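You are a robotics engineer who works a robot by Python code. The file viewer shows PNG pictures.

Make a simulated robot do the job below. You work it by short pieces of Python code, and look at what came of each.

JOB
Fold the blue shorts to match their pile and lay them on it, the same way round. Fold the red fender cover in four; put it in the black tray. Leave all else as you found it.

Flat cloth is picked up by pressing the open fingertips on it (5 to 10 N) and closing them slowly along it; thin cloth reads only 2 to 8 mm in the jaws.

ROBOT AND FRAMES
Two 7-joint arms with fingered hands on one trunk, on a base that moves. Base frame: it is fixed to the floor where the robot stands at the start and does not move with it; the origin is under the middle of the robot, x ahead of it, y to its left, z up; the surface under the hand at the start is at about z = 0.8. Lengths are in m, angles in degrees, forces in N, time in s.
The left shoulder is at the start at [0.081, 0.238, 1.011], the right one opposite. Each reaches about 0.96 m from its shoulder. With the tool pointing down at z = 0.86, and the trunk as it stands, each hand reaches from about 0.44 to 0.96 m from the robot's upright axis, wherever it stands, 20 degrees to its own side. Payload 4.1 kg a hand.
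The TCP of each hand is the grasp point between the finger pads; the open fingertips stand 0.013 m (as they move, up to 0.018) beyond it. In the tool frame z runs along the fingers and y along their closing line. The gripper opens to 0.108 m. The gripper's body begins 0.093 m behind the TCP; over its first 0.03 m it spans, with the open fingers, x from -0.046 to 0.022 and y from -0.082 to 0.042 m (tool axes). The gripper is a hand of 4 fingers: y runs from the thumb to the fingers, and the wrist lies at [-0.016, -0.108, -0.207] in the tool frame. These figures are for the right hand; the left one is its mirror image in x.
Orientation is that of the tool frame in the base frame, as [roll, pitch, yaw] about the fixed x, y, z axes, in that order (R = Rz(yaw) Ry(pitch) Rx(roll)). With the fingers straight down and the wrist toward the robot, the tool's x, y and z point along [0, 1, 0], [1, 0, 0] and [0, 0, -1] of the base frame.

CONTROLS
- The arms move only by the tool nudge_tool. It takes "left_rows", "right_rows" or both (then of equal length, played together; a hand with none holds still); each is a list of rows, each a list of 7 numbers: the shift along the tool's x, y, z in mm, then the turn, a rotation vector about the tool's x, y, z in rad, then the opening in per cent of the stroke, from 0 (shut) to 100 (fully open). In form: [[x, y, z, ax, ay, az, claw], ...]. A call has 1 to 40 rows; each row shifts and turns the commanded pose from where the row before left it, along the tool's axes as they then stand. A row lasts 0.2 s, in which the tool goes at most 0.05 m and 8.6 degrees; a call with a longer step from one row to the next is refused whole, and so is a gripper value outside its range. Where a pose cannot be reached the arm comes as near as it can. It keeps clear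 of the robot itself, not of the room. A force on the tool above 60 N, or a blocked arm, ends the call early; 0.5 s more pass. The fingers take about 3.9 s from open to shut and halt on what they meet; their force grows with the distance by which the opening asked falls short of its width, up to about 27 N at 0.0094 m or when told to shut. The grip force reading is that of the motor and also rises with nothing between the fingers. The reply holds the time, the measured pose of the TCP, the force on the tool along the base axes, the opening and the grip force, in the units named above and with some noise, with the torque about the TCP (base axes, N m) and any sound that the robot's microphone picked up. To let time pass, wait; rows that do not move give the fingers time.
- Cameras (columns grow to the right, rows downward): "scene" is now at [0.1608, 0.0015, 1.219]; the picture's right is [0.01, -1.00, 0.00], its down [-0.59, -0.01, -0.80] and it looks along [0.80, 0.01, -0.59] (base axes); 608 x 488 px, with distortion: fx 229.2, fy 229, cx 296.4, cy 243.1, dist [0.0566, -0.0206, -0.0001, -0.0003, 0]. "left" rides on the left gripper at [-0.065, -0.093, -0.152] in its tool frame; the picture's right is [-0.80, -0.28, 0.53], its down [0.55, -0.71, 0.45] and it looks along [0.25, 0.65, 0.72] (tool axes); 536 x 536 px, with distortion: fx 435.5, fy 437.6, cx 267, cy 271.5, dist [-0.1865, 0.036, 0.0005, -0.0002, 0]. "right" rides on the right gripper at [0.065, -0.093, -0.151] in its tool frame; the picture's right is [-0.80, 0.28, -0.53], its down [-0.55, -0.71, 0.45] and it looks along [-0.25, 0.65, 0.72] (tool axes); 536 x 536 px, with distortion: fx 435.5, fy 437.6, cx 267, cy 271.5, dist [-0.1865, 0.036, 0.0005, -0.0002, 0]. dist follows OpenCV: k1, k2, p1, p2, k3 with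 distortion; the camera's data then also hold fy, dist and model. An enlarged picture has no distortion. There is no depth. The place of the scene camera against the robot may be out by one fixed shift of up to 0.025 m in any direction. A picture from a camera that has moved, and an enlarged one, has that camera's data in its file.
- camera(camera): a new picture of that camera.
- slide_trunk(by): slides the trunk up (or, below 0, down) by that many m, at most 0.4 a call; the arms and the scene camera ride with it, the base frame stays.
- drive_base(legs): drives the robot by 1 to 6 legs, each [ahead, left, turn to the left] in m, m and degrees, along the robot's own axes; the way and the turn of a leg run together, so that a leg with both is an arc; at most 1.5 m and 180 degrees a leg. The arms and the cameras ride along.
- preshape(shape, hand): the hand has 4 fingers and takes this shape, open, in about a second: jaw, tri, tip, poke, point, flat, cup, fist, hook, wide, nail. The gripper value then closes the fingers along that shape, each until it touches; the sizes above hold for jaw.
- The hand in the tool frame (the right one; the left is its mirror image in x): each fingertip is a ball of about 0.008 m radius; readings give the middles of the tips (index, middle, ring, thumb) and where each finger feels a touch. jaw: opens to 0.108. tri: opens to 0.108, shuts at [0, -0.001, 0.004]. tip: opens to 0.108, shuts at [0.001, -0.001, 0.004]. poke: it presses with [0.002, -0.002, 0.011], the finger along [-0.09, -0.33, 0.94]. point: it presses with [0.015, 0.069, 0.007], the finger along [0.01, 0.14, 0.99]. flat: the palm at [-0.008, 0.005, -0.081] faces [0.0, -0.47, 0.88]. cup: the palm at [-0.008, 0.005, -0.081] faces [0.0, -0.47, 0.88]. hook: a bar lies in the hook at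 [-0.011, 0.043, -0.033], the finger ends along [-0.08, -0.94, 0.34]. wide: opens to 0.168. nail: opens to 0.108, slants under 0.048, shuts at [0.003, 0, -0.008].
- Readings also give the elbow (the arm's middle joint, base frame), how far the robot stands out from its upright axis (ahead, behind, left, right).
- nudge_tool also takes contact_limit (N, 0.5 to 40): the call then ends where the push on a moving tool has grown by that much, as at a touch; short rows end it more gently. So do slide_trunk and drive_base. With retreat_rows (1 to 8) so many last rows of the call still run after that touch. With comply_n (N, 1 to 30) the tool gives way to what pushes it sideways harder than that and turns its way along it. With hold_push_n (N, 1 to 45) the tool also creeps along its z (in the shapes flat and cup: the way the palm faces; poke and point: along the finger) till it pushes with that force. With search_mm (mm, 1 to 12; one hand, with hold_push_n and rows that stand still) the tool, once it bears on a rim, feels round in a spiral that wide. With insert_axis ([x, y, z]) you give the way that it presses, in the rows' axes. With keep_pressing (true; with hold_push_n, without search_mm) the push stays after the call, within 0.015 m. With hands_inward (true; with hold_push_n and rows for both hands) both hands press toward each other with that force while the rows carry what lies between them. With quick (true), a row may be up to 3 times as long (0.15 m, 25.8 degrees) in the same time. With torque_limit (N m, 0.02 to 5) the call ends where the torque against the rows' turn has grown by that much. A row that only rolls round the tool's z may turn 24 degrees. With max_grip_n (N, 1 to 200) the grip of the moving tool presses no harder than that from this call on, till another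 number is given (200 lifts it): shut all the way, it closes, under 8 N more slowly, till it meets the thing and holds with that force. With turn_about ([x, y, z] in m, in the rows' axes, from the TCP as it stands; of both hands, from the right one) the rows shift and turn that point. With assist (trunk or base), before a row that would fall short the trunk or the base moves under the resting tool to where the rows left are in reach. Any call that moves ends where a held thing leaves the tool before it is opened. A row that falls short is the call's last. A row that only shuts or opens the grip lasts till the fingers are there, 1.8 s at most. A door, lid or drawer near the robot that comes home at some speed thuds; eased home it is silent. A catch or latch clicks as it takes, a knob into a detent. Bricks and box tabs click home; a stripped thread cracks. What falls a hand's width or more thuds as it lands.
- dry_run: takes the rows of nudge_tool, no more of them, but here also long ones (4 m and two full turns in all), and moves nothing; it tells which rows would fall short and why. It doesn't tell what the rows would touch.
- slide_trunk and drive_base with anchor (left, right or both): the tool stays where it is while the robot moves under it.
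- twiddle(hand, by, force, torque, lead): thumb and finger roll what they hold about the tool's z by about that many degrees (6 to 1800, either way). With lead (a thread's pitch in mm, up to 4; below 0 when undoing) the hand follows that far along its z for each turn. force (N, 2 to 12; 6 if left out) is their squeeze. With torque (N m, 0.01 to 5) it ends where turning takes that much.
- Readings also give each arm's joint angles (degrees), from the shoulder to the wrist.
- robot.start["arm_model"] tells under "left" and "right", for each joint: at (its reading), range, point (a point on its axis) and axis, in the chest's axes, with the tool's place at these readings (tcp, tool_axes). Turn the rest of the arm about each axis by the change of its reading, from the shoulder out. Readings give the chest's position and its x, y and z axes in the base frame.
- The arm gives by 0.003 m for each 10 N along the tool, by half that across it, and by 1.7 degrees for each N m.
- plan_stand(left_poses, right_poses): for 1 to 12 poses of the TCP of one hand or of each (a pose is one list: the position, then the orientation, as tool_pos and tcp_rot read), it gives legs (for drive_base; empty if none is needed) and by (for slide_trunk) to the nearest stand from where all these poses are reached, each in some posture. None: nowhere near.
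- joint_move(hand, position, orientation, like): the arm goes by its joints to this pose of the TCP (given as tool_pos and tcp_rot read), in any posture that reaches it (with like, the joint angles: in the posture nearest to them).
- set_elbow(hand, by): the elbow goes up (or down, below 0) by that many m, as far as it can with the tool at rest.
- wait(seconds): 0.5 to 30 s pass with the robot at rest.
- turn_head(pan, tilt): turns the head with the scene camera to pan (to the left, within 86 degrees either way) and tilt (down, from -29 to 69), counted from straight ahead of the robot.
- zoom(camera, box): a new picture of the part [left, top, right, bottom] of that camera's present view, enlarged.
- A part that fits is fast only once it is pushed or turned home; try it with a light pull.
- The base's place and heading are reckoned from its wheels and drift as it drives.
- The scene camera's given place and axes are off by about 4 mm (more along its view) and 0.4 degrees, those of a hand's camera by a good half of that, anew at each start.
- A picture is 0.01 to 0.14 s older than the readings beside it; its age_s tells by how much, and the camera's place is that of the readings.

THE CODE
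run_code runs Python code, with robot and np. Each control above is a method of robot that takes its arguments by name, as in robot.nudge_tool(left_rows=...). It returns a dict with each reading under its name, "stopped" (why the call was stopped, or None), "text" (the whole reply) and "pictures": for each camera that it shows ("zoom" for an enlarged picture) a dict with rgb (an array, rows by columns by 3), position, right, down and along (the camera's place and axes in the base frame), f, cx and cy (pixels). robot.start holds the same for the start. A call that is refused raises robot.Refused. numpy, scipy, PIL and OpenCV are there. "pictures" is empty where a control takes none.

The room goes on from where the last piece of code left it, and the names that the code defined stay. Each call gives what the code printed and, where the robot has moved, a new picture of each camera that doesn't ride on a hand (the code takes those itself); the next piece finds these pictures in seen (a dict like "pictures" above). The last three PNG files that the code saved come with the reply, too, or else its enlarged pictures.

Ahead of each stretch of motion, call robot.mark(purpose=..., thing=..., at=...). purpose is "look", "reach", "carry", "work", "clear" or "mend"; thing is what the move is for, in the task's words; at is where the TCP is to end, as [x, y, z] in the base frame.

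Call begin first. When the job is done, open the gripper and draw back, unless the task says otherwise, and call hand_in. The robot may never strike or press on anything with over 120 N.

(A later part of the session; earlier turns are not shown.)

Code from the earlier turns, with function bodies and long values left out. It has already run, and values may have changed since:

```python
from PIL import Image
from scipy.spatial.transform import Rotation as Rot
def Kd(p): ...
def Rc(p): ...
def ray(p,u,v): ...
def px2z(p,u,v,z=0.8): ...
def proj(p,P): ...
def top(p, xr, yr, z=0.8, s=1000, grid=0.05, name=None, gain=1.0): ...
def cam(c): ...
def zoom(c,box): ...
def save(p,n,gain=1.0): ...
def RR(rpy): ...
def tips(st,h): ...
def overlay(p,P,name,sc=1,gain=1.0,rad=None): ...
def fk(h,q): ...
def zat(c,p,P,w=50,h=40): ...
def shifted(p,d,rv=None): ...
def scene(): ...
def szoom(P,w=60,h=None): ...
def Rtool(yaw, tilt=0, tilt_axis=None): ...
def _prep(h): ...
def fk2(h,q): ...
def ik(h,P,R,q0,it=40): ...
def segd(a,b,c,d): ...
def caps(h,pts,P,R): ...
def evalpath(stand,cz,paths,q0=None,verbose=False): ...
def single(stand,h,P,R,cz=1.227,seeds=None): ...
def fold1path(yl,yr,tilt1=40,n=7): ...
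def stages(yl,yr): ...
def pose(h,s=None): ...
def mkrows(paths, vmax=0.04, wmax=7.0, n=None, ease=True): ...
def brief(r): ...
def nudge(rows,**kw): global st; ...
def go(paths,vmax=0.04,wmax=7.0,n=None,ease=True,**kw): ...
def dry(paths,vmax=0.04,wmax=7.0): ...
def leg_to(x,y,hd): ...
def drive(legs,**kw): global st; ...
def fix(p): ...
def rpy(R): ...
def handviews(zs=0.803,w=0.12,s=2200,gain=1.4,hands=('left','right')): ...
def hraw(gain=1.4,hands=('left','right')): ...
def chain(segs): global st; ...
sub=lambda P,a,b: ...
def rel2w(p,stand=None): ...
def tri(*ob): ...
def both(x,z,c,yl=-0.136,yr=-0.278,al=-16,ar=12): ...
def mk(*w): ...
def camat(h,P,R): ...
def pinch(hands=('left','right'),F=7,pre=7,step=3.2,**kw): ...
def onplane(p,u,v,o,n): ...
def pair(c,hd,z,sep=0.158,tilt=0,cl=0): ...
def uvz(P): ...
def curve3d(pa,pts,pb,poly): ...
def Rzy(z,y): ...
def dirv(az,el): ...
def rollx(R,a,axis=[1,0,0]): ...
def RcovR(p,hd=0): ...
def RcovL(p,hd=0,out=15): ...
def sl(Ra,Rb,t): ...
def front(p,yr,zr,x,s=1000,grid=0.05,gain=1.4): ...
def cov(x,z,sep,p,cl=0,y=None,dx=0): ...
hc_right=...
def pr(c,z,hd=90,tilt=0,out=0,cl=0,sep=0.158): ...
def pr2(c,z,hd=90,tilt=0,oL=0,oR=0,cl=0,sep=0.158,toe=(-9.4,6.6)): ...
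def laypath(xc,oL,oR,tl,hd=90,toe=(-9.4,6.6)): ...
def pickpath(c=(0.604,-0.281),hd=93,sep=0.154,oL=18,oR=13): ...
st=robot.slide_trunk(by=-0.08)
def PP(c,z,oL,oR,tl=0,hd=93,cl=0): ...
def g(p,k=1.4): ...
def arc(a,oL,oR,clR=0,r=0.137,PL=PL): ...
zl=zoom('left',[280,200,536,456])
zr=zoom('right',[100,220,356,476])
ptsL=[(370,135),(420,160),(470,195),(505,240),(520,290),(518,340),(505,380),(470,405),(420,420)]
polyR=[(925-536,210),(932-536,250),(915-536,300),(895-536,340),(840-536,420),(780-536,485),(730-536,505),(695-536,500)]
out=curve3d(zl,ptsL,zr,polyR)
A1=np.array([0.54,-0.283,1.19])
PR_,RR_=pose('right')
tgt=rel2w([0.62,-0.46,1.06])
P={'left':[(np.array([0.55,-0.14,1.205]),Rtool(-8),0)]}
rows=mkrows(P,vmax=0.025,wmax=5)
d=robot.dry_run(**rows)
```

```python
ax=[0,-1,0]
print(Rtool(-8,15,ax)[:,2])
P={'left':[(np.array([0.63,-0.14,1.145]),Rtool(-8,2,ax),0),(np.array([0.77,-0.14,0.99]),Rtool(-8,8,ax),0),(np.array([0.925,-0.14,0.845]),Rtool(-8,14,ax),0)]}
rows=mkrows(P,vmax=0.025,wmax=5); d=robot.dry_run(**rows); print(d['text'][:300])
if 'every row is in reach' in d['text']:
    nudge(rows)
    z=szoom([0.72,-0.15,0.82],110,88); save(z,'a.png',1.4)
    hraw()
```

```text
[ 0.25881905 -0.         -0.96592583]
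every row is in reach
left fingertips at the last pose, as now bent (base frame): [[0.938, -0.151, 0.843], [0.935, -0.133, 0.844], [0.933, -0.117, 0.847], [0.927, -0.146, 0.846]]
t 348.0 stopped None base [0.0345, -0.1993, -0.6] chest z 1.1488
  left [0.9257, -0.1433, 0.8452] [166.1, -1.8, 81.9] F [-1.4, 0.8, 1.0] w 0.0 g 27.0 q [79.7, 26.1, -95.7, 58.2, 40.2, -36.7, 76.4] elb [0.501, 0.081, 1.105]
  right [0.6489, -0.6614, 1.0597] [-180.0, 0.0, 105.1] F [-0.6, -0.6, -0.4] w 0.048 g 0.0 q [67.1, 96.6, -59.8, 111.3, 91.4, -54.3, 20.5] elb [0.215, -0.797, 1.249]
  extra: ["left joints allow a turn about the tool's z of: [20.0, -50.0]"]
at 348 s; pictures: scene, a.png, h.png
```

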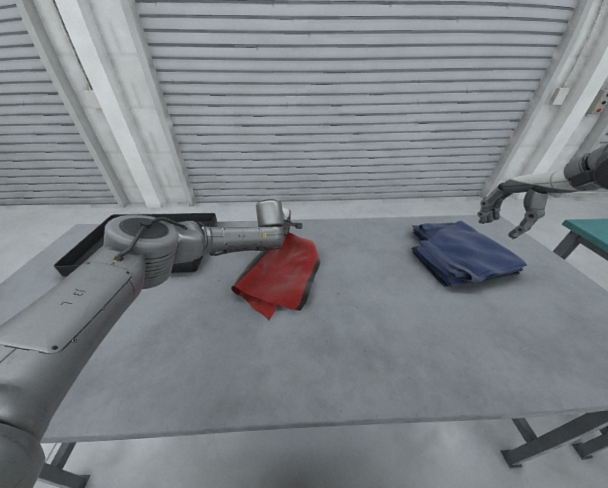

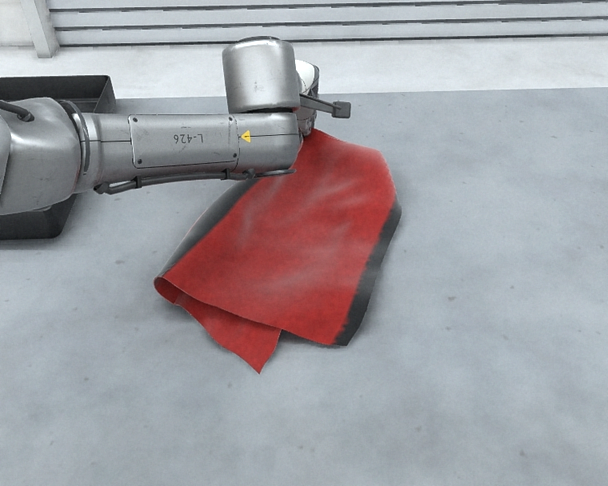

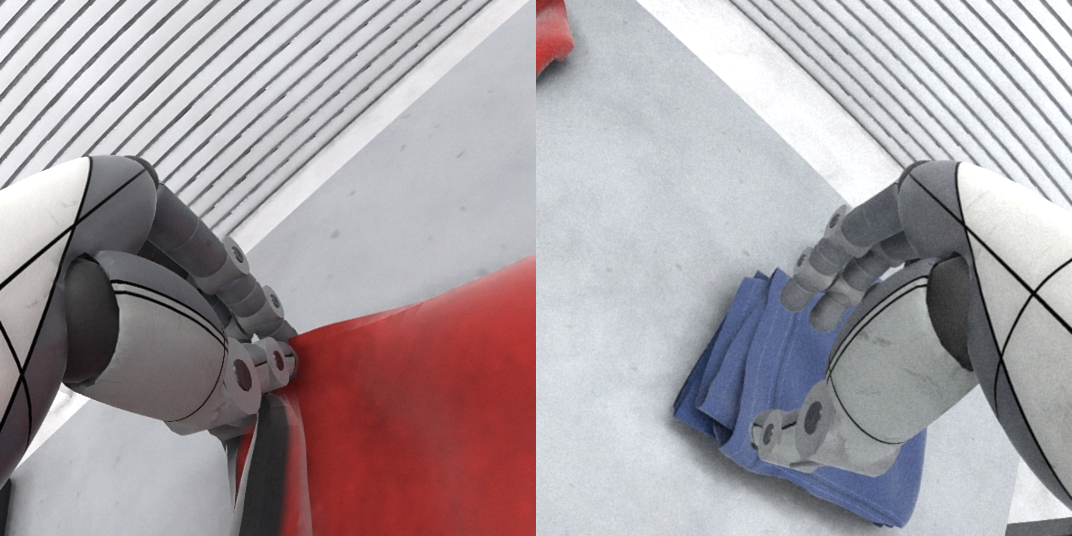

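```python
P0,R0=pose('left')
P={'left':[(P0+np.array([0.002,0,-0.004]),R0,22),(P0+np.array([0.004,0,0.0]),R0,42),(P0+np.array([0.0,0.01,0.06]),R0,45)]}
rows=chain([({'left':[(P0,R0,40)]},dict(n=7,ease=False)),({'left':[(P0+np.array([0.0,0.005,0.06]),R0,42),(np.array([0.72,0.06,0.99]),Rtool(-15,5,ax),45),(np.array([0.60,0.12,0.98]),Rtool(-20),45)]},dict())])
d=robot.dry_run(**rows); print(d['text'][:300])
if 'every row is in reach' in d['text']:
    robot.mark(purpose='clear',thing='red fender cover',at=[0.6,0.12,0.98])
    nudge(rows)
    z=szoom([0.72,-0.15,0.82],85,68); save(z,'a.png',1.4)
    top(z,(0.48,1.02),(-0.38,0.1),z=0.81,s=1800,grid=0.05,name='b.png',gain=1.4)
```

```text
every row is in reach
left fingertips at the last pose, as now bent (base frame): [[0.609, 0.11, 0.973], [0.61, 0.128, 0.975], [0.612, 0.144, 0.979], [0.6, 0.117, 0.978]]
t 355.5 stopped None base [0.0345, -0.1993, -0.6] chest z 1.1496
  left [0.6002, 0.1207, 0.979] [179.8, 0.2, 70.3] F [0.1, -0.4, 1.5] w 0.0477 g 0.1 q [87.6, 94.0, -96.9, 133.0, 62.2, -41.7, 53.3] elb [0.244, 0.385, 1.269]
  right [0.649, -0.6606, 1.0599] [-180.0, 0.0, 105.1] F [-0.5, -0.6, 0.5] w 0.048 g 0.1 q [67.0, 96.4, -59.9, 111.2, 91.3, -54.2, 20.4] elb [0.216, -0.797, 1.249]
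  extra: ["left joints allow a turn about the tool's z of: [210.0, -120.0]"]
at 356 s; pictures: scene, a.png, b.png
```

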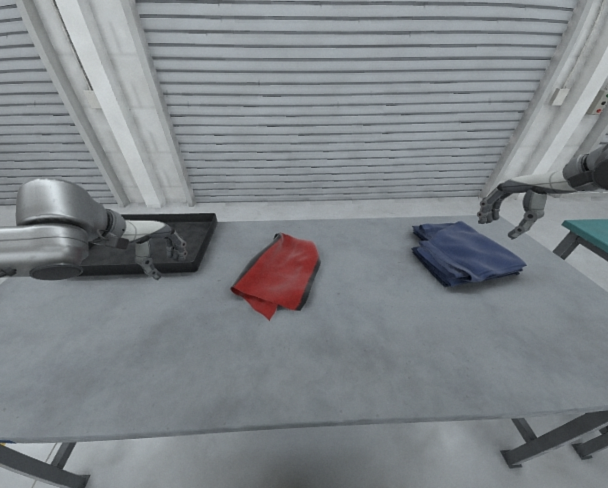

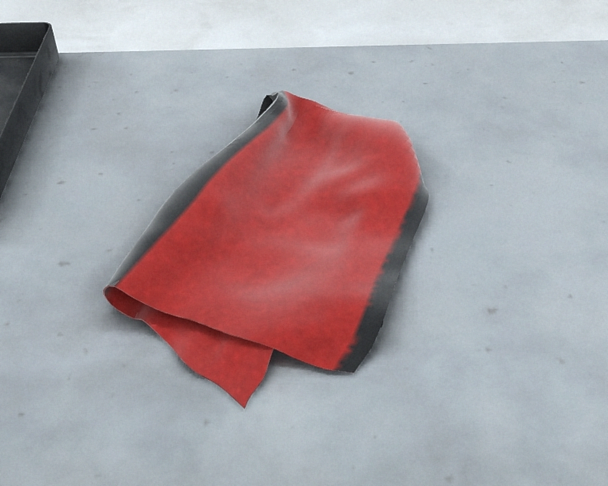

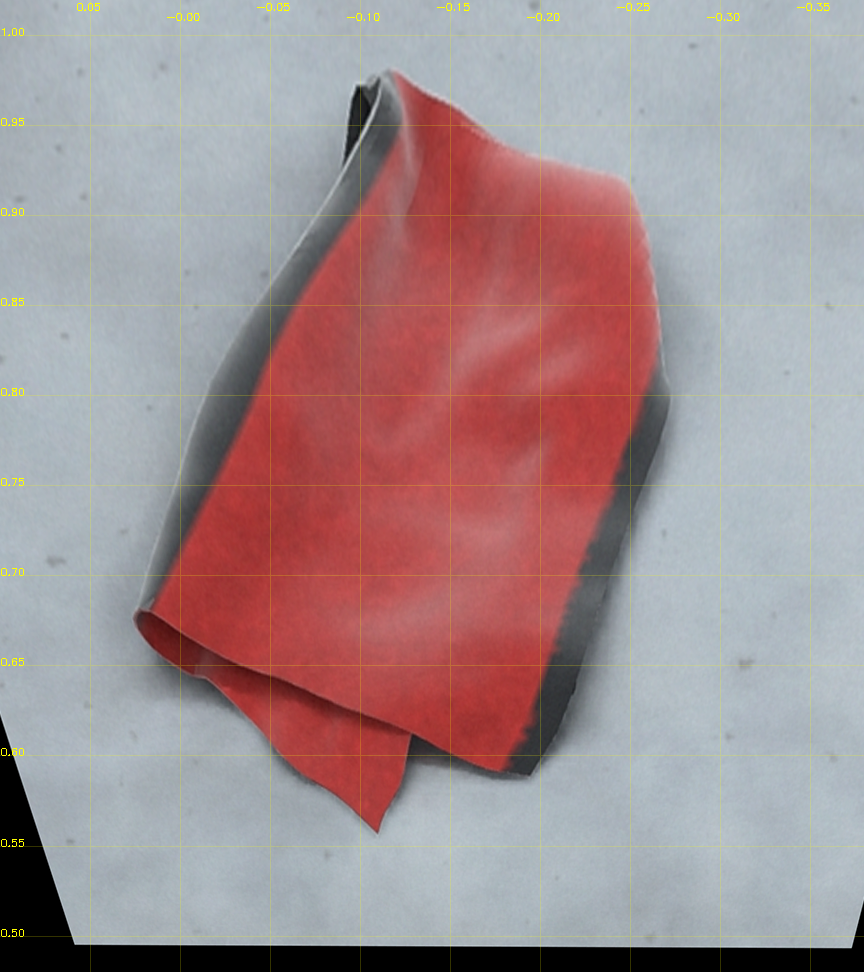

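```python
hraw()
z=szoom([0.62,-0.11,0.81],45,36); save(z,'a.png',1.7)
top(z,(0.52,0.76),(-0.26,0.06),z=0.805,s=3000,grid=0.02,name='b.png',gain=1.6)
```

```text
at 356 s; pictures: h.png, a.png, b.png
```

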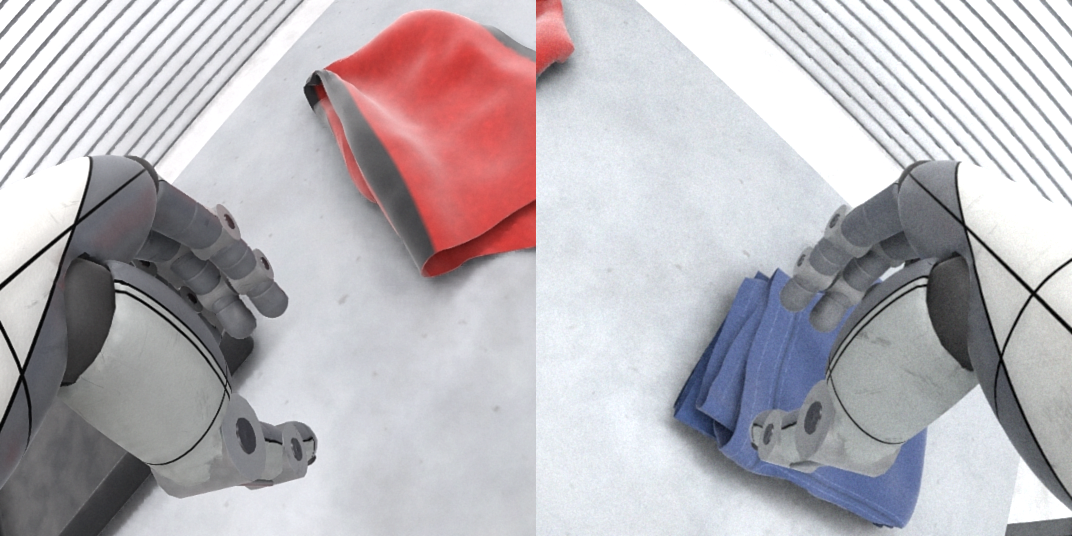

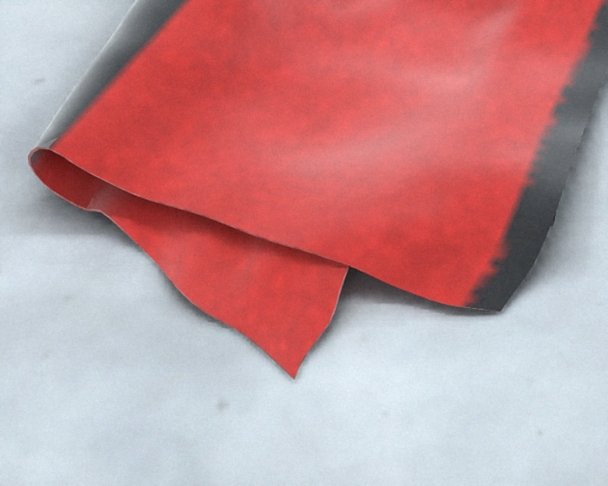

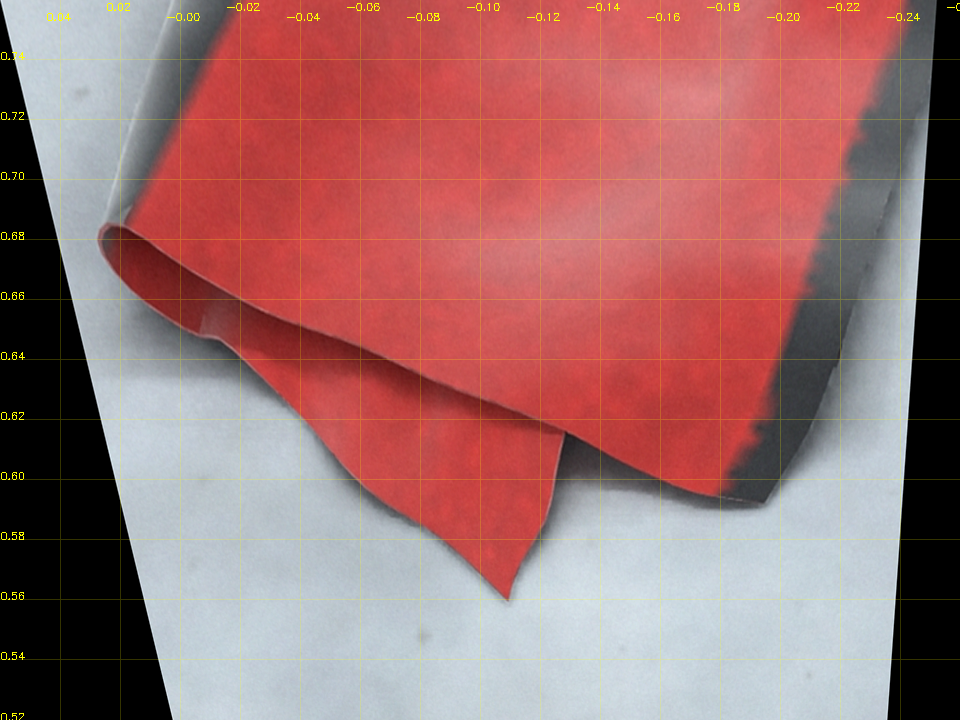

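```python
P={'right':[(np.array([0.625,-0.30,0.95]),Rtool(-8),45),(np.array([0.620,-0.182,0.862]),Rtool(-20),45)]}
rows=mkrows(P); d=robot.dry_run(**rows); print(d['text'][:300])
if 'every row is in reach' in d['text']:
    robot.mark(purpose='reach',thing='red fender cover',at=[0.62,-0.182,0.815])
    nudge(rows); handviews(0.805,hands=('right',),w=0.13,s=3000)
```

```text
every row is in reach
right fingertips at the last pose, as now bent (base frame): [[0.654, -0.186, 0.858], [0.647, -0.204, 0.858], [0.642, -0.22, 0.862], [0.59, -0.175, 0.859]]
t 360.1 stopped None base [0.0345, -0.1993, -0.6] chest z 1.1496
  left [0.5999, 0.1215, 0.9788] [179.9, 0.3, 70.3] F [0.5, -0.6, 1.4] w 0.0477 g 0.0 q [87.6, 94.0, -96.9, 133.1, 62.2, -41.8, 53.3] elb [0.244, 0.385, 1.269]
  right [0.6208, -0.1836, 0.862] [-180.0, 0.0, 69.9] F [-1.5, -0.4, 0.4] w 0.048 g 0.1 q [72.3, 27.2, -80.4, 113.9, 40.6, -104.2, 117.5] elb [0.487, -0.503, 1.068]
  extra: ["right joints allow a turn about the tool's z of: [60.0, -100.0]"]
at 360 s; pictures: scene, h.png, ht.png
```

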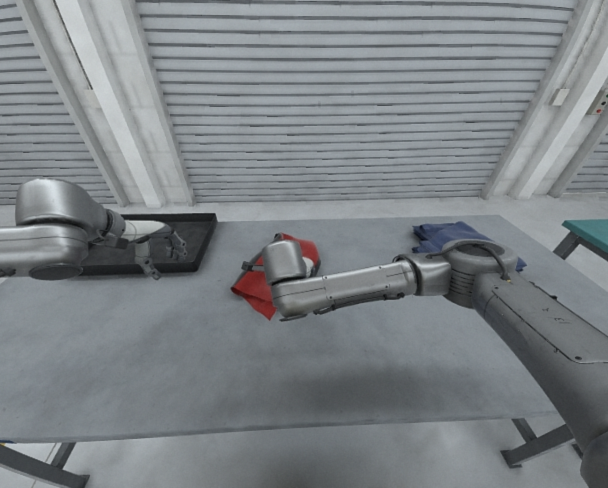

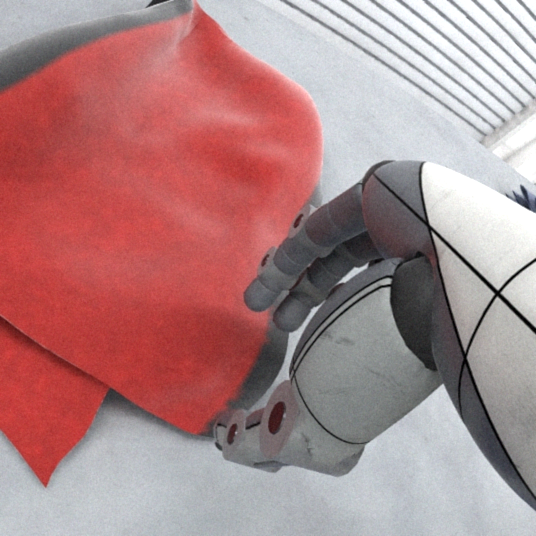

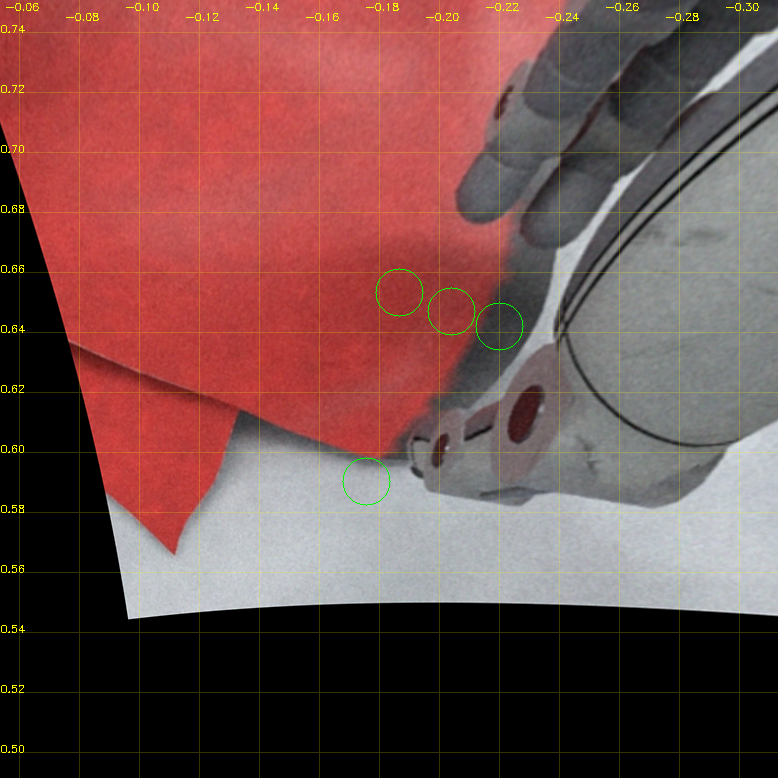

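```python
go({'right':[(np.array([0.622,-0.183,0.826]),Rtool(-20),45)]},n=4)
robot.mark(purpose='work',thing='red fender cover',at=[0.622,-0.183,0.814])
pinch(hands=('right',),F=6,pre=6,max_grip_n=15)
handviews(0.805,hands=('right',),w=0.13,s=3000)
```

```text
rows 4
t 361.2 stopped None base [0.0345, -0.1993, -0.6] chest z 1.1492
  left [0.5999, 0.1216, 0.9788] [179.9, 0.3, 70.3] F [0.5, -1.2, 1.1] w 0.0477 g 0.2 q [87.7, 94.1, -96.9, 133.1, 62.3, -41.8, 53.3] elb [0.243, 0.385, 1.269]
  right [0.6217, -0.1831, 0.825] [179.9, 0.1, 70.0] F [-1.2, -0.7, 0.3] w 0.048 g 0.1 q [70.2, 26.3, -83.7, 111.3, 37.4, -101.1, 118.2] elb [0.482, -0.502, 1.05]
  extra: ["right joints allow a turn about the tool's z of: [60.0, -90.0]"]
t 367.7 stopped None base [0.0345, -0.1993, -0.6] chest z 1.1491
  left [0.5998, 0.1216, 0.9789] [179.9, 0.3, 70.3] F [0.7, -0.9, 1.4] w 0.0477 g 0.0 q [87.7, 94.0, -96.9, 133.1, 62.3, -41.8, 53.2] elb [0.244, 0.385, 1.268]
  right [0.6226, -0.1834, 0.8141] [179.7, 0.0, 69.9] F [-0.2, 0.4, 4.1] w 0.0128 g 15.4 q [69.3, 25.9, -84.4, 110.3, 36.0, -100.3, 118.2] elb [0.48, -0.501, 1.043]
  extra: ['left_mean force: [0.52, -1.04, 1.25]', 'right_mean force: [-0.33, -0.23, 4.34]', "right joints allow a turn about the tool's z of: [60.0, -90.0]"]
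right [[0.0083, 0.0082, 0.0015], [-0.0099, 0.013, 0.0021], [-0.0265, 0.0105, 0.0003], [0.0006, -0.007, 0.0014]]
at 368 s; pictures: scene, h.png, ht.png
```

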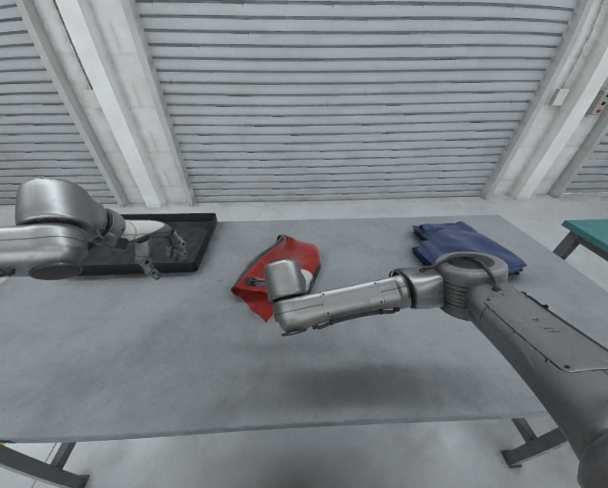

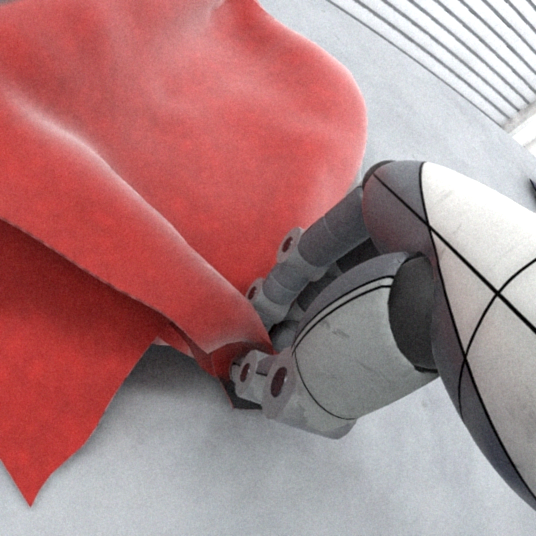

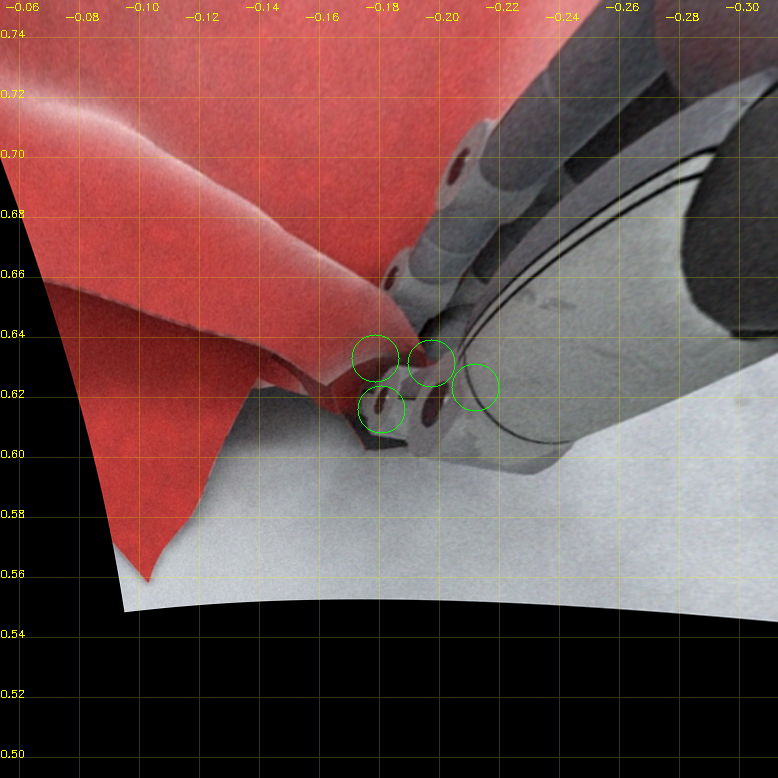

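```python
zr=zoom('right',[130,260,310,440]); save(zr,'a.png',1.7)
zl=zoom('left',[300,0,536,290]); save(zl,'b.png',1.3)
```

```text
at 369 s; pictures: a.png, b.png
```

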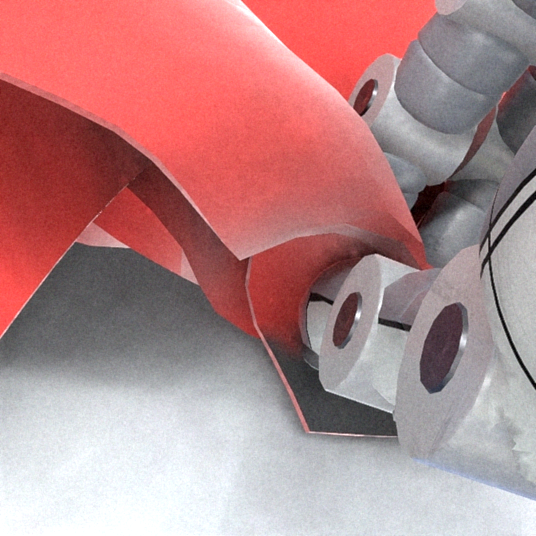

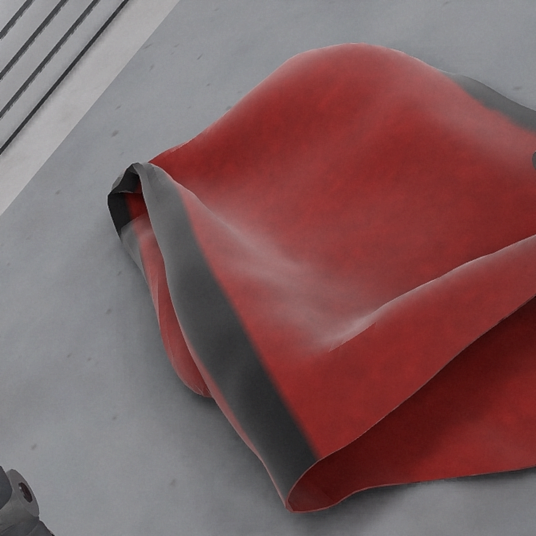

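```python
robot.mark(purpose='mend',thing='red fender cover',at=[0.595,-0.11,0.82])
go({'right':[(np.array([0.612,-0.175,0.865]),Rtool(-20),0)]},vmax=0.015)
zr=zoom('right',[0,180,356,536]); save(zr,'a.png',1.5)
z=szoom([0.63,-0.13,0.83],50,40); save(z,'b.png',1.6)
```

```text
rows 6
t 370.2 stopped None base [0.0345, -0.1993, -0.6] chest z 1.1493
  left [0.5999, 0.1216, 0.9789] [179.9, 0.3, 70.3] F [-0.4, -0.8, 1.3] w 0.0477 g 0.0 q [87.7, 94.1, -96.9, 133.1, 62.3, -41.8, 53.3] elb [0.243, 0.385, 1.269]
  right [0.6114, -0.1752, 0.8627] [-179.6, 0.1, 70.0] F [-0.6, -0.6, 0.3] w 0.0061 g 15.1 q [75.0, 26.9, -82.8, 114.7, 43.4, -103.3, 120.8] elb [0.492, -0.496, 1.083]
  extra: ["right joints allow a turn about the tool's z of: [50.0, -100.0]"]
at 370 s; pictures: scene, a.png, b.png
```

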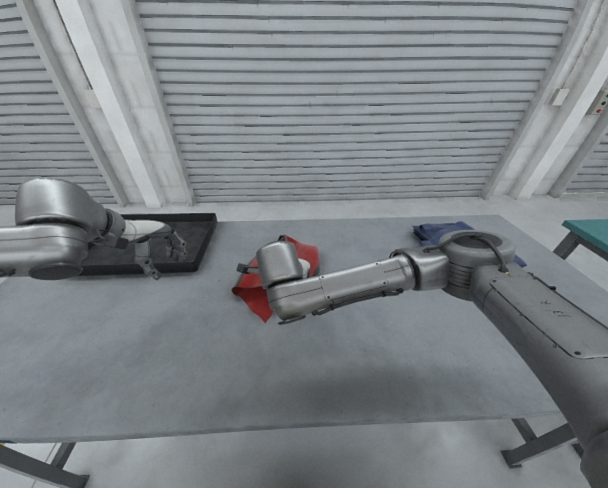

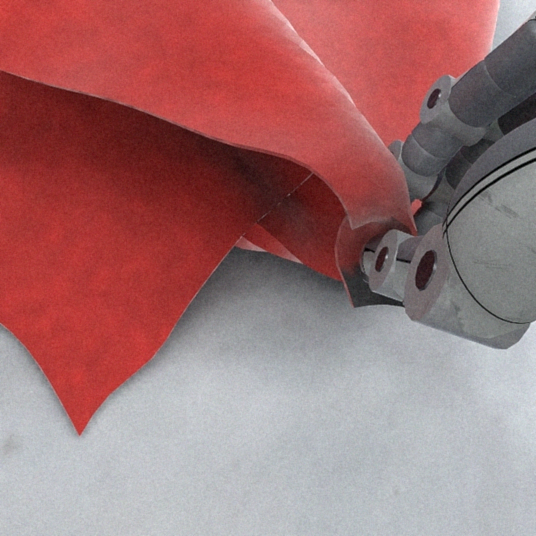

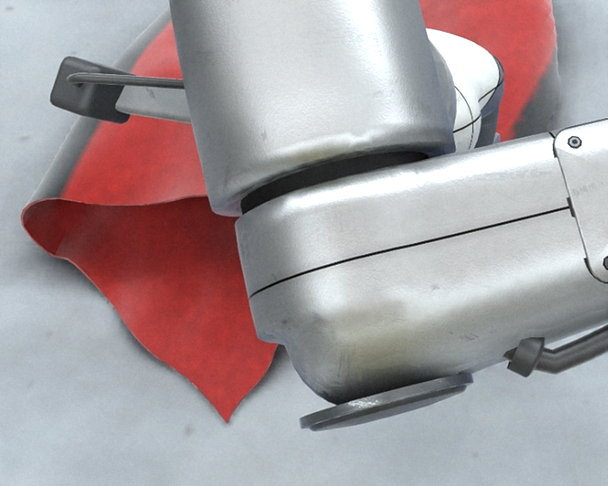

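```python
old=hc_right; new=cam('right')
for nm,(u,v) in dict(cross=(156,341),Bedge=(190,353),Aend=(197,356),Ctip=(31,505)).items():
    for zz in (0.805,0.82):
        Pq=px2z(old,u,v,zz); print(nm,zz,Pq.round(3),proj(new,Pq)[0].round(0))
a=g(old,1.5)[240:536,0:296]; b=g(new,1.5)[240:536,0:296]
Image.fromarray(np.hstack([a,b])).resize((1480,740),Image.BICUBIC).save('a.png')
```

```text
cross 0.805 [ 0.624 -0.139  0.805] [142. 354.]
cross 0.82 [ 0.618 -0.135  0.82 ] [141. 356.]
Bedge 0.805 [ 0.622 -0.154  0.805] [169. 364.]
Bedge 0.82 [ 0.616 -0.148  0.82 ] [168. 365.]
Aend 0.805 [ 0.622 -0.158  0.805] [175. 366.]
Aend 0.82 [ 0.616 -0.151  0.82 ] [173. 367.]
Ctip 0.805 [ 0.559 -0.103  0.805] [ 45. 480.]
Ctip 0.82 [ 0.559 -0.102  0.82 ] [ 46. 478.]
at 370 s; pictures: a.png
```

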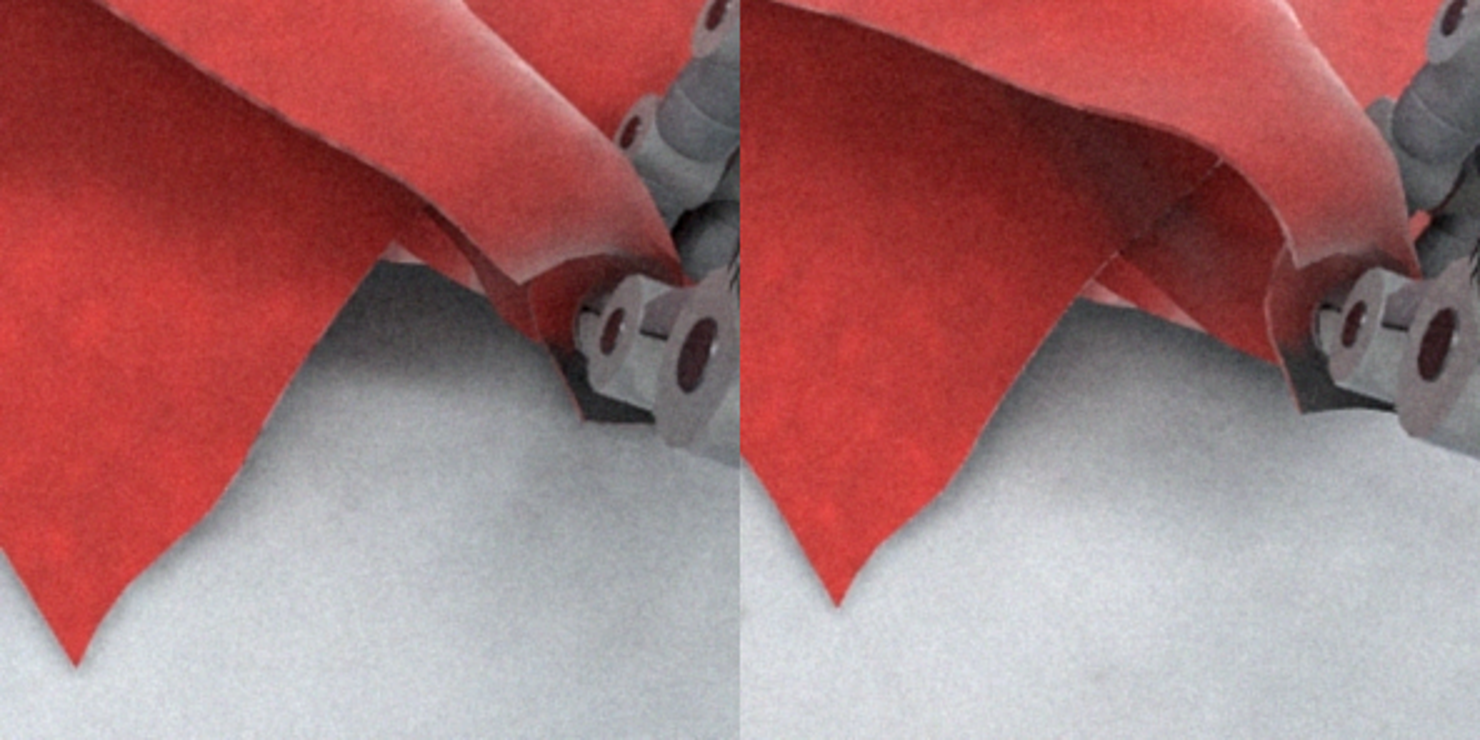

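```python
P={'right':[(np.array([0.595,-0.125,0.862]),Rtool(-25),0),(np.array([0.588,-0.098,0.838]),Rtool(-28),0)]}
rows=mkrows(P,vmax=0.015); d=robot.dry_run(**rows); print(d['text'][:300])
if 'every row is in reach' in d['text']:
    nudge(rows); handviews(0.805,hands=('right',),w=0.11,s=3500)
    z=szoom([0.63,-0.10,0.83],60,48); save(z,'b.png',1.6)
```

```text
every row is in reach
right fingertips at the last pose, as now bent (base frame): [[0.6, -0.094, 0.835], [0.592, -0.11, 0.834], [0.58, -0.124, 0.838], [0.583, -0.093, 0.836]]
t 372.6 stopped None base [0.0345, -0.1993, -0.6] chest z 1.1486
  left [0.6, 0.1218, 0.9787] [179.9, 0.3, 70.3] F [-0.3, 0.5, 0.9] w 0.0477 g 0.1 q [87.8, 94.1, -96.9, 133.1, 62.4, -41.9, 53.2] elb [0.243, 0.385, 1.268]
  right [0.5876, -0.0978, 0.8376] [-179.9, -0.1, 62.3] F [0.1, -1.1, 1.0] w 0.0019 g 15.0 q [83.9, 14.4, -91.1, 105.5, 53.2, -101.9, 137.3] elb [0.501, -0.399, 1.112]
  extra: ["right joints allow a turn about the tool's z of: [40.0, -220.0]"]
at 373 s; pictures: scene, h.png, ht.png, b.png
```

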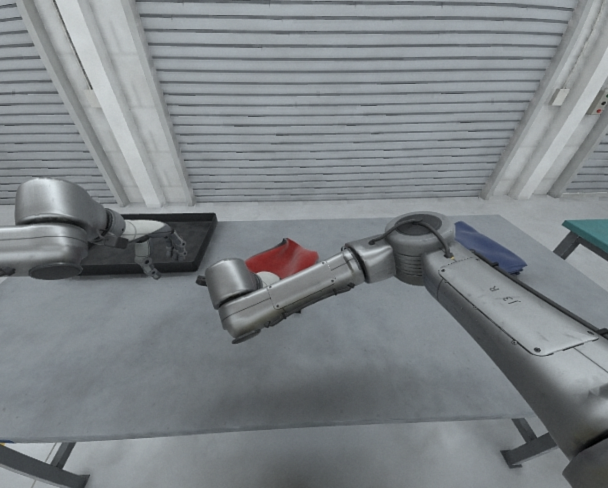

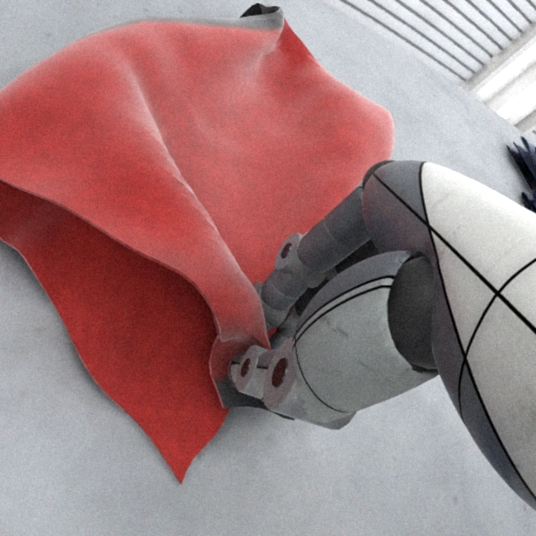

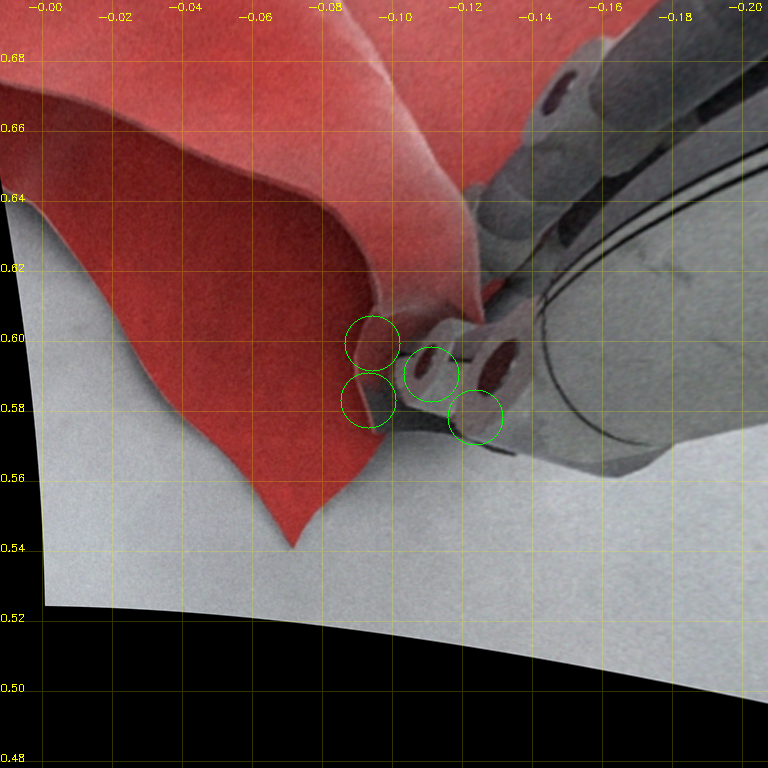

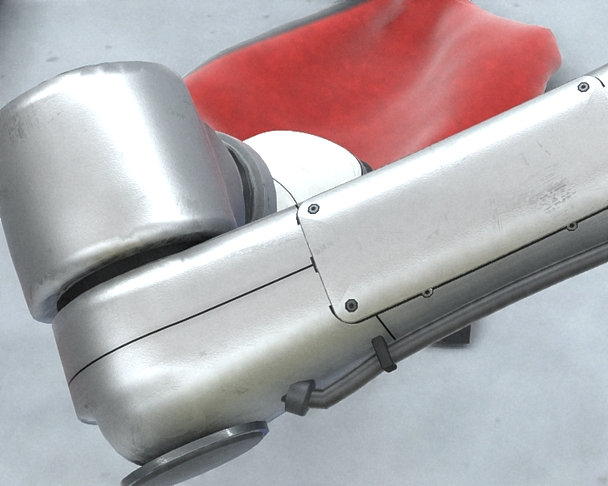

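```python
Ry=Rtool(-33); f=Ry[:,1]
p1=np.array([0.592,-0.083,0.818])
rows=chain([({'right':[(p1,Ry,0)]},dict(n=4)),({'right':[(p1-0.028*f,Ry,62)]},dict(n=13,ease=False)),({'right':[(p1-0.028*f+[0,0,0.012],Ry,62)]},dict(n=2,ease=False))])
d=robot.dry_run(**rows); print(d['text'][:300])
if 'every row is in reach' in d['text']:
    nudge(rows); handviews(0.806,hands=('right',),w=0.11,s=3500)
```

```text
every row is in reach
right fingertips at the last pose, as now bent (base frame): [[0.58, -0.065, 0.827], [0.57, -0.08, 0.827], [0.557, -0.092, 0.831], [0.564, -0.062, 0.829]]
t 377.0 stopped None base [0.0345, -0.1993, -0.6] chest z 1.1477
  left [0.5999, 0.1218, 0.9787] [179.9, 0.3, 70.3] F [-0.7, 0.9, 1.0] w 0.0477 g 0.1 q [87.9, 94.1, -96.8, 133.1, 62.6, -42.0, 53.1] elb [0.243, 0.385, 1.268]
  right [0.5687, -0.0672, 0.8305] [179.8, 0.1, 56.9] F [-0.6, -0.3, 0.4] w 0.0669 g 0.1 q [86.2, 8.2, -92.0, 101.0, 58.3, -103.8, 144.4] elb [0.495, -0.355, 1.115]
  extra: ["right joints allow a turn about the tool's z of: [40.0, -210.0]"]
at 377 s; pictures: scene, h.png, ht.png
```

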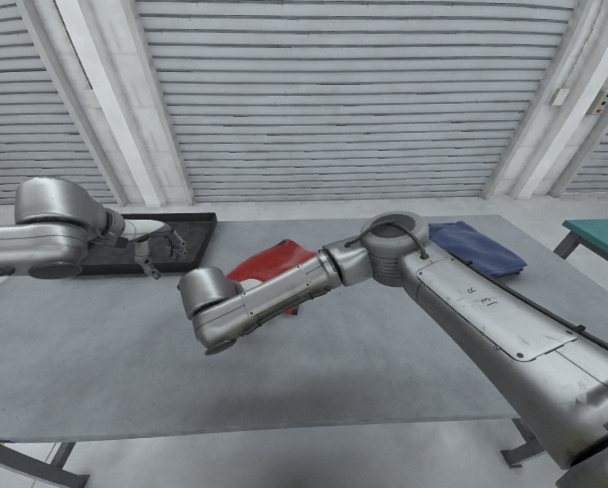

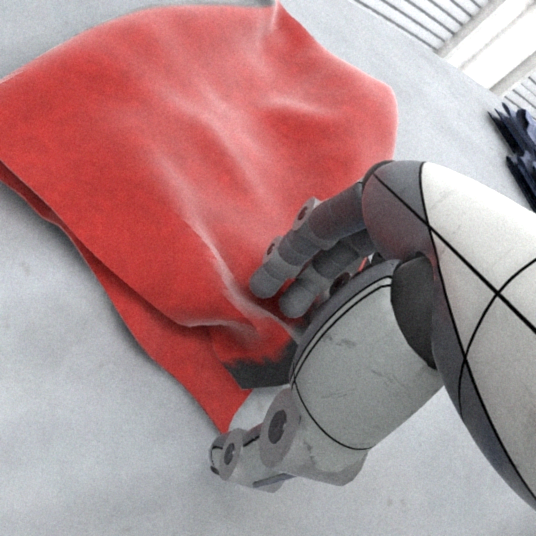

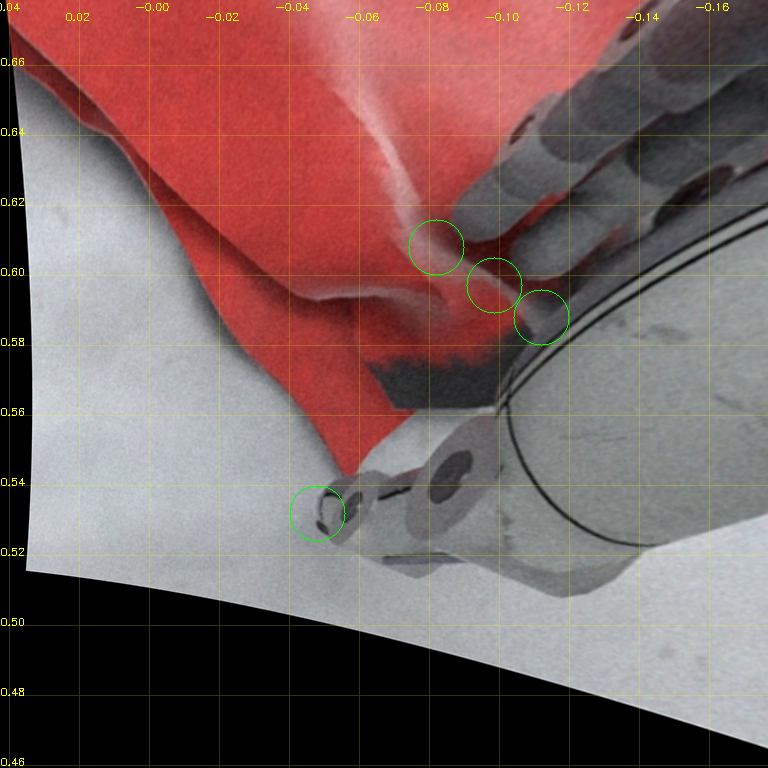

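```python
go({'right':[(np.array([0.577,-0.056,0.826]),Ry,62)]},n=2,ease=False)
robot.mark(purpose='work',thing='red fender cover',at=[0.577,-0.056,0.814])
pinch(hands=('right',),F=7,pre=7,max_grip_n=20)
handviews(0.806,hands=('right',),w=0.11,s=3500)
zr=zoom('right',[130,260,330,460]); save(zr,'a.png',1.7)
```

```text
rows 2
t 378.0 stopped None base [0.0345, -0.1993, -0.6] chest z 1.1478
  left [0.5999, 0.1218, 0.9787] [179.9, 0.3, 70.3] F [-0.6, 1.0, 1.1] w 0.0477 g 0.1 q [87.9, 94.1, -96.8, 133.1, 62.6, -42.0, 53.1] elb [0.243, 0.385, 1.268]
  right [0.5763, -0.0558, 0.8264] [-179.9, -0.1, 56.9] F [-1.4, -0.6, 0.3] w 0.0669 g 0.0 q [86.1, 6.6, -92.0, 97.6, 58.0, -102.6, 142.9] elb [0.492, -0.346, 1.112]
  extra: ["right joints allow a turn about the tool's z of: [40.0, -210.0]"]
t 386.5 stopped None base [0.0345, -0.1993, -0.6] chest z 1.1478
  left [0.5996, 0.1219, 0.9789] [179.8, 0.3, 70.3] F [-0.4, 0.9, 1.0] w 0.0477 g 0.1 q [87.9, 94.1, -96.8, 133.1, 62.6, -41.9, 53.1] elb [0.243, 0.385, 1.268]
  right [0.577, -0.0559, 0.8138] [179.8, -0.2, 57.0] F [0.9, 0.0, 8.3] w 0.0086 g 20.2 q [84.9, 6.1, -93.0, 96.6, 56.6, -101.9, 142.9] elb [0.491, -0.345, 1.103]
  extra: ['left_mean force: [-0.71, 0.87, 1.0]', 'right_mean force: [-0.01, -1.04, 5.69]', "right joints allow a turn about the tool's z of: [40.0, -210.0]"]
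right [[0.0075, 0.0089, 0.0035], [-0.0095, 0.0121, 0.0027], [-0.0269, 0.0074, 0.0009], [0.002, -0.0065, 0.0006]]
at 386 s; pictures: scene, h.png, ht.png, a.png
```

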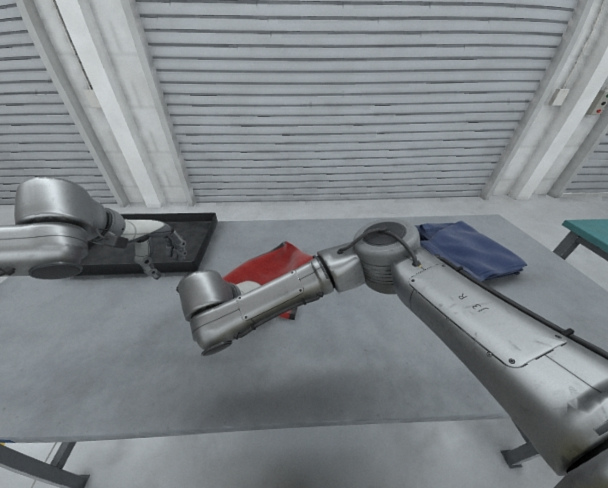

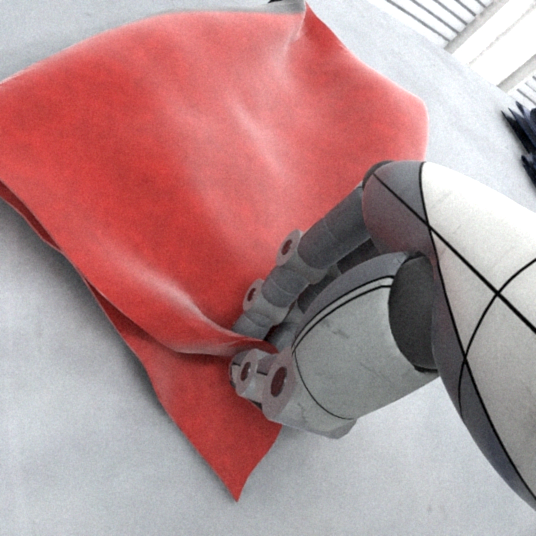

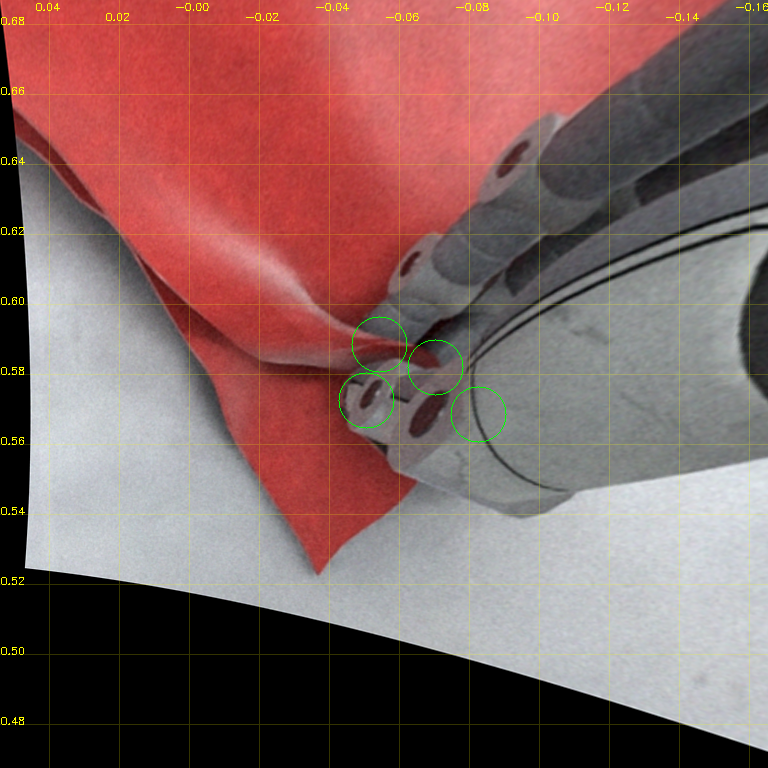

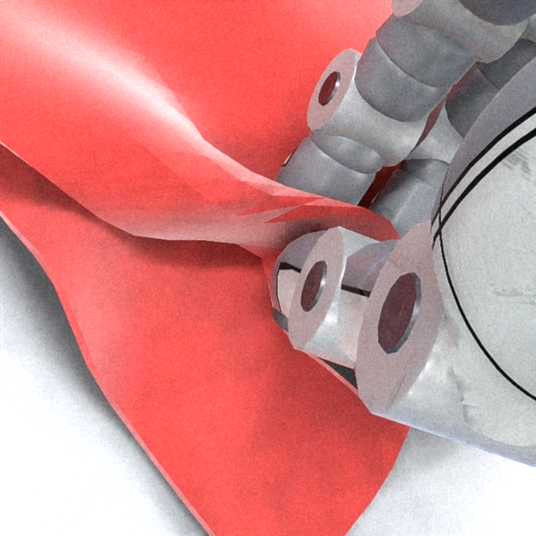

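```python
print(st['text'])
```

```text
t: 386.5
left_tool_pos: [0.5996, 0.1219, 0.9789]
left_tcp_rot: [179.8, 0.3, 70.3]
left_force: [-0.4, 0.9, 1.0]
left_mean force: [-0.71, 0.87, 1.0]
left_ft_torque: [0.05, -0.01, -0.06]
left_grip_width: 0.0477
left_gripper_force: 0.1
left_shape: jaw
left_fingertips: [[-0.0086, 0.0327, 0.0037], [0.0105, 0.0318, 0.0038], [0.0264, 0.032, -0.0002], [0.0028, -0.0323, 0.0031]]
left_joint angles: [87.9, 94.1, -96.8, 133.1, 62.6, -41.9, 53.1]
left_elbow: [0.243, 0.385, 1.268]
right_tool_pos: [0.577, -0.0559, 0.8138]
right_tcp_rot: [179.8, -0.2, 57.0]
right_force: [0.9, 0.0, 8.3]
right_mean force: [-0.01, -1.04, 5.69]
right_ft_torque: [-0.1, 0.05, -0.02]
right_grip_width: 0.0086
right_gripper_force: 20.2
right_shape: jaw
right_fingertips: [[0.0075, 0.0089, 0.0035], [-0.0095, 0.0121, 0.0027], [-0.0269, 0.0074, 0.0009], [0.002, -0.0065, 0.0006]]
right_joint angles: [84.9, 6.1, -93.0, 96.6, 56.6, -101.9, 142.9]
right_elbow: [0.491, -0.345, 1.103]
right joints allow a turn about the tool's z of: [40.0, -210.0]
trunk travel left (down, up): [-0.655, 0.285]
robot x, y, heading: [0.0345, -0.1993, -0.6]
stands out: [0.64, 0.29, 0.67, 0.31]
chest position: [0.0335, -0.1978, 1.1478]
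chest axes: [[1.0, -0.0047, -0.0014], [0.0047, 1.0, -0.001], [0.0014, 0.001, 1.0]]
head pan, tilt: [-0.1, 38.0]
at 386 s; pictures: none, as the robot has not moved
```

```python
def Rback(yaw,a):
    # lean so that the thumb side goes down by a degrees
    return Rtool(yaw)@Rot.from_euler('x',-a,degrees=True).as_matrix()
print('thumb z',(Rback(-33,3)@[0,-0.04,0])[2],'finger z',(Rback(-33,3)@[0,0.04,0])[2])
```

```text
thumb z -0.0020934382497177586 finger z 0.0020934382497177586
at 386 s; pictures: none, as the robot has not moved
```

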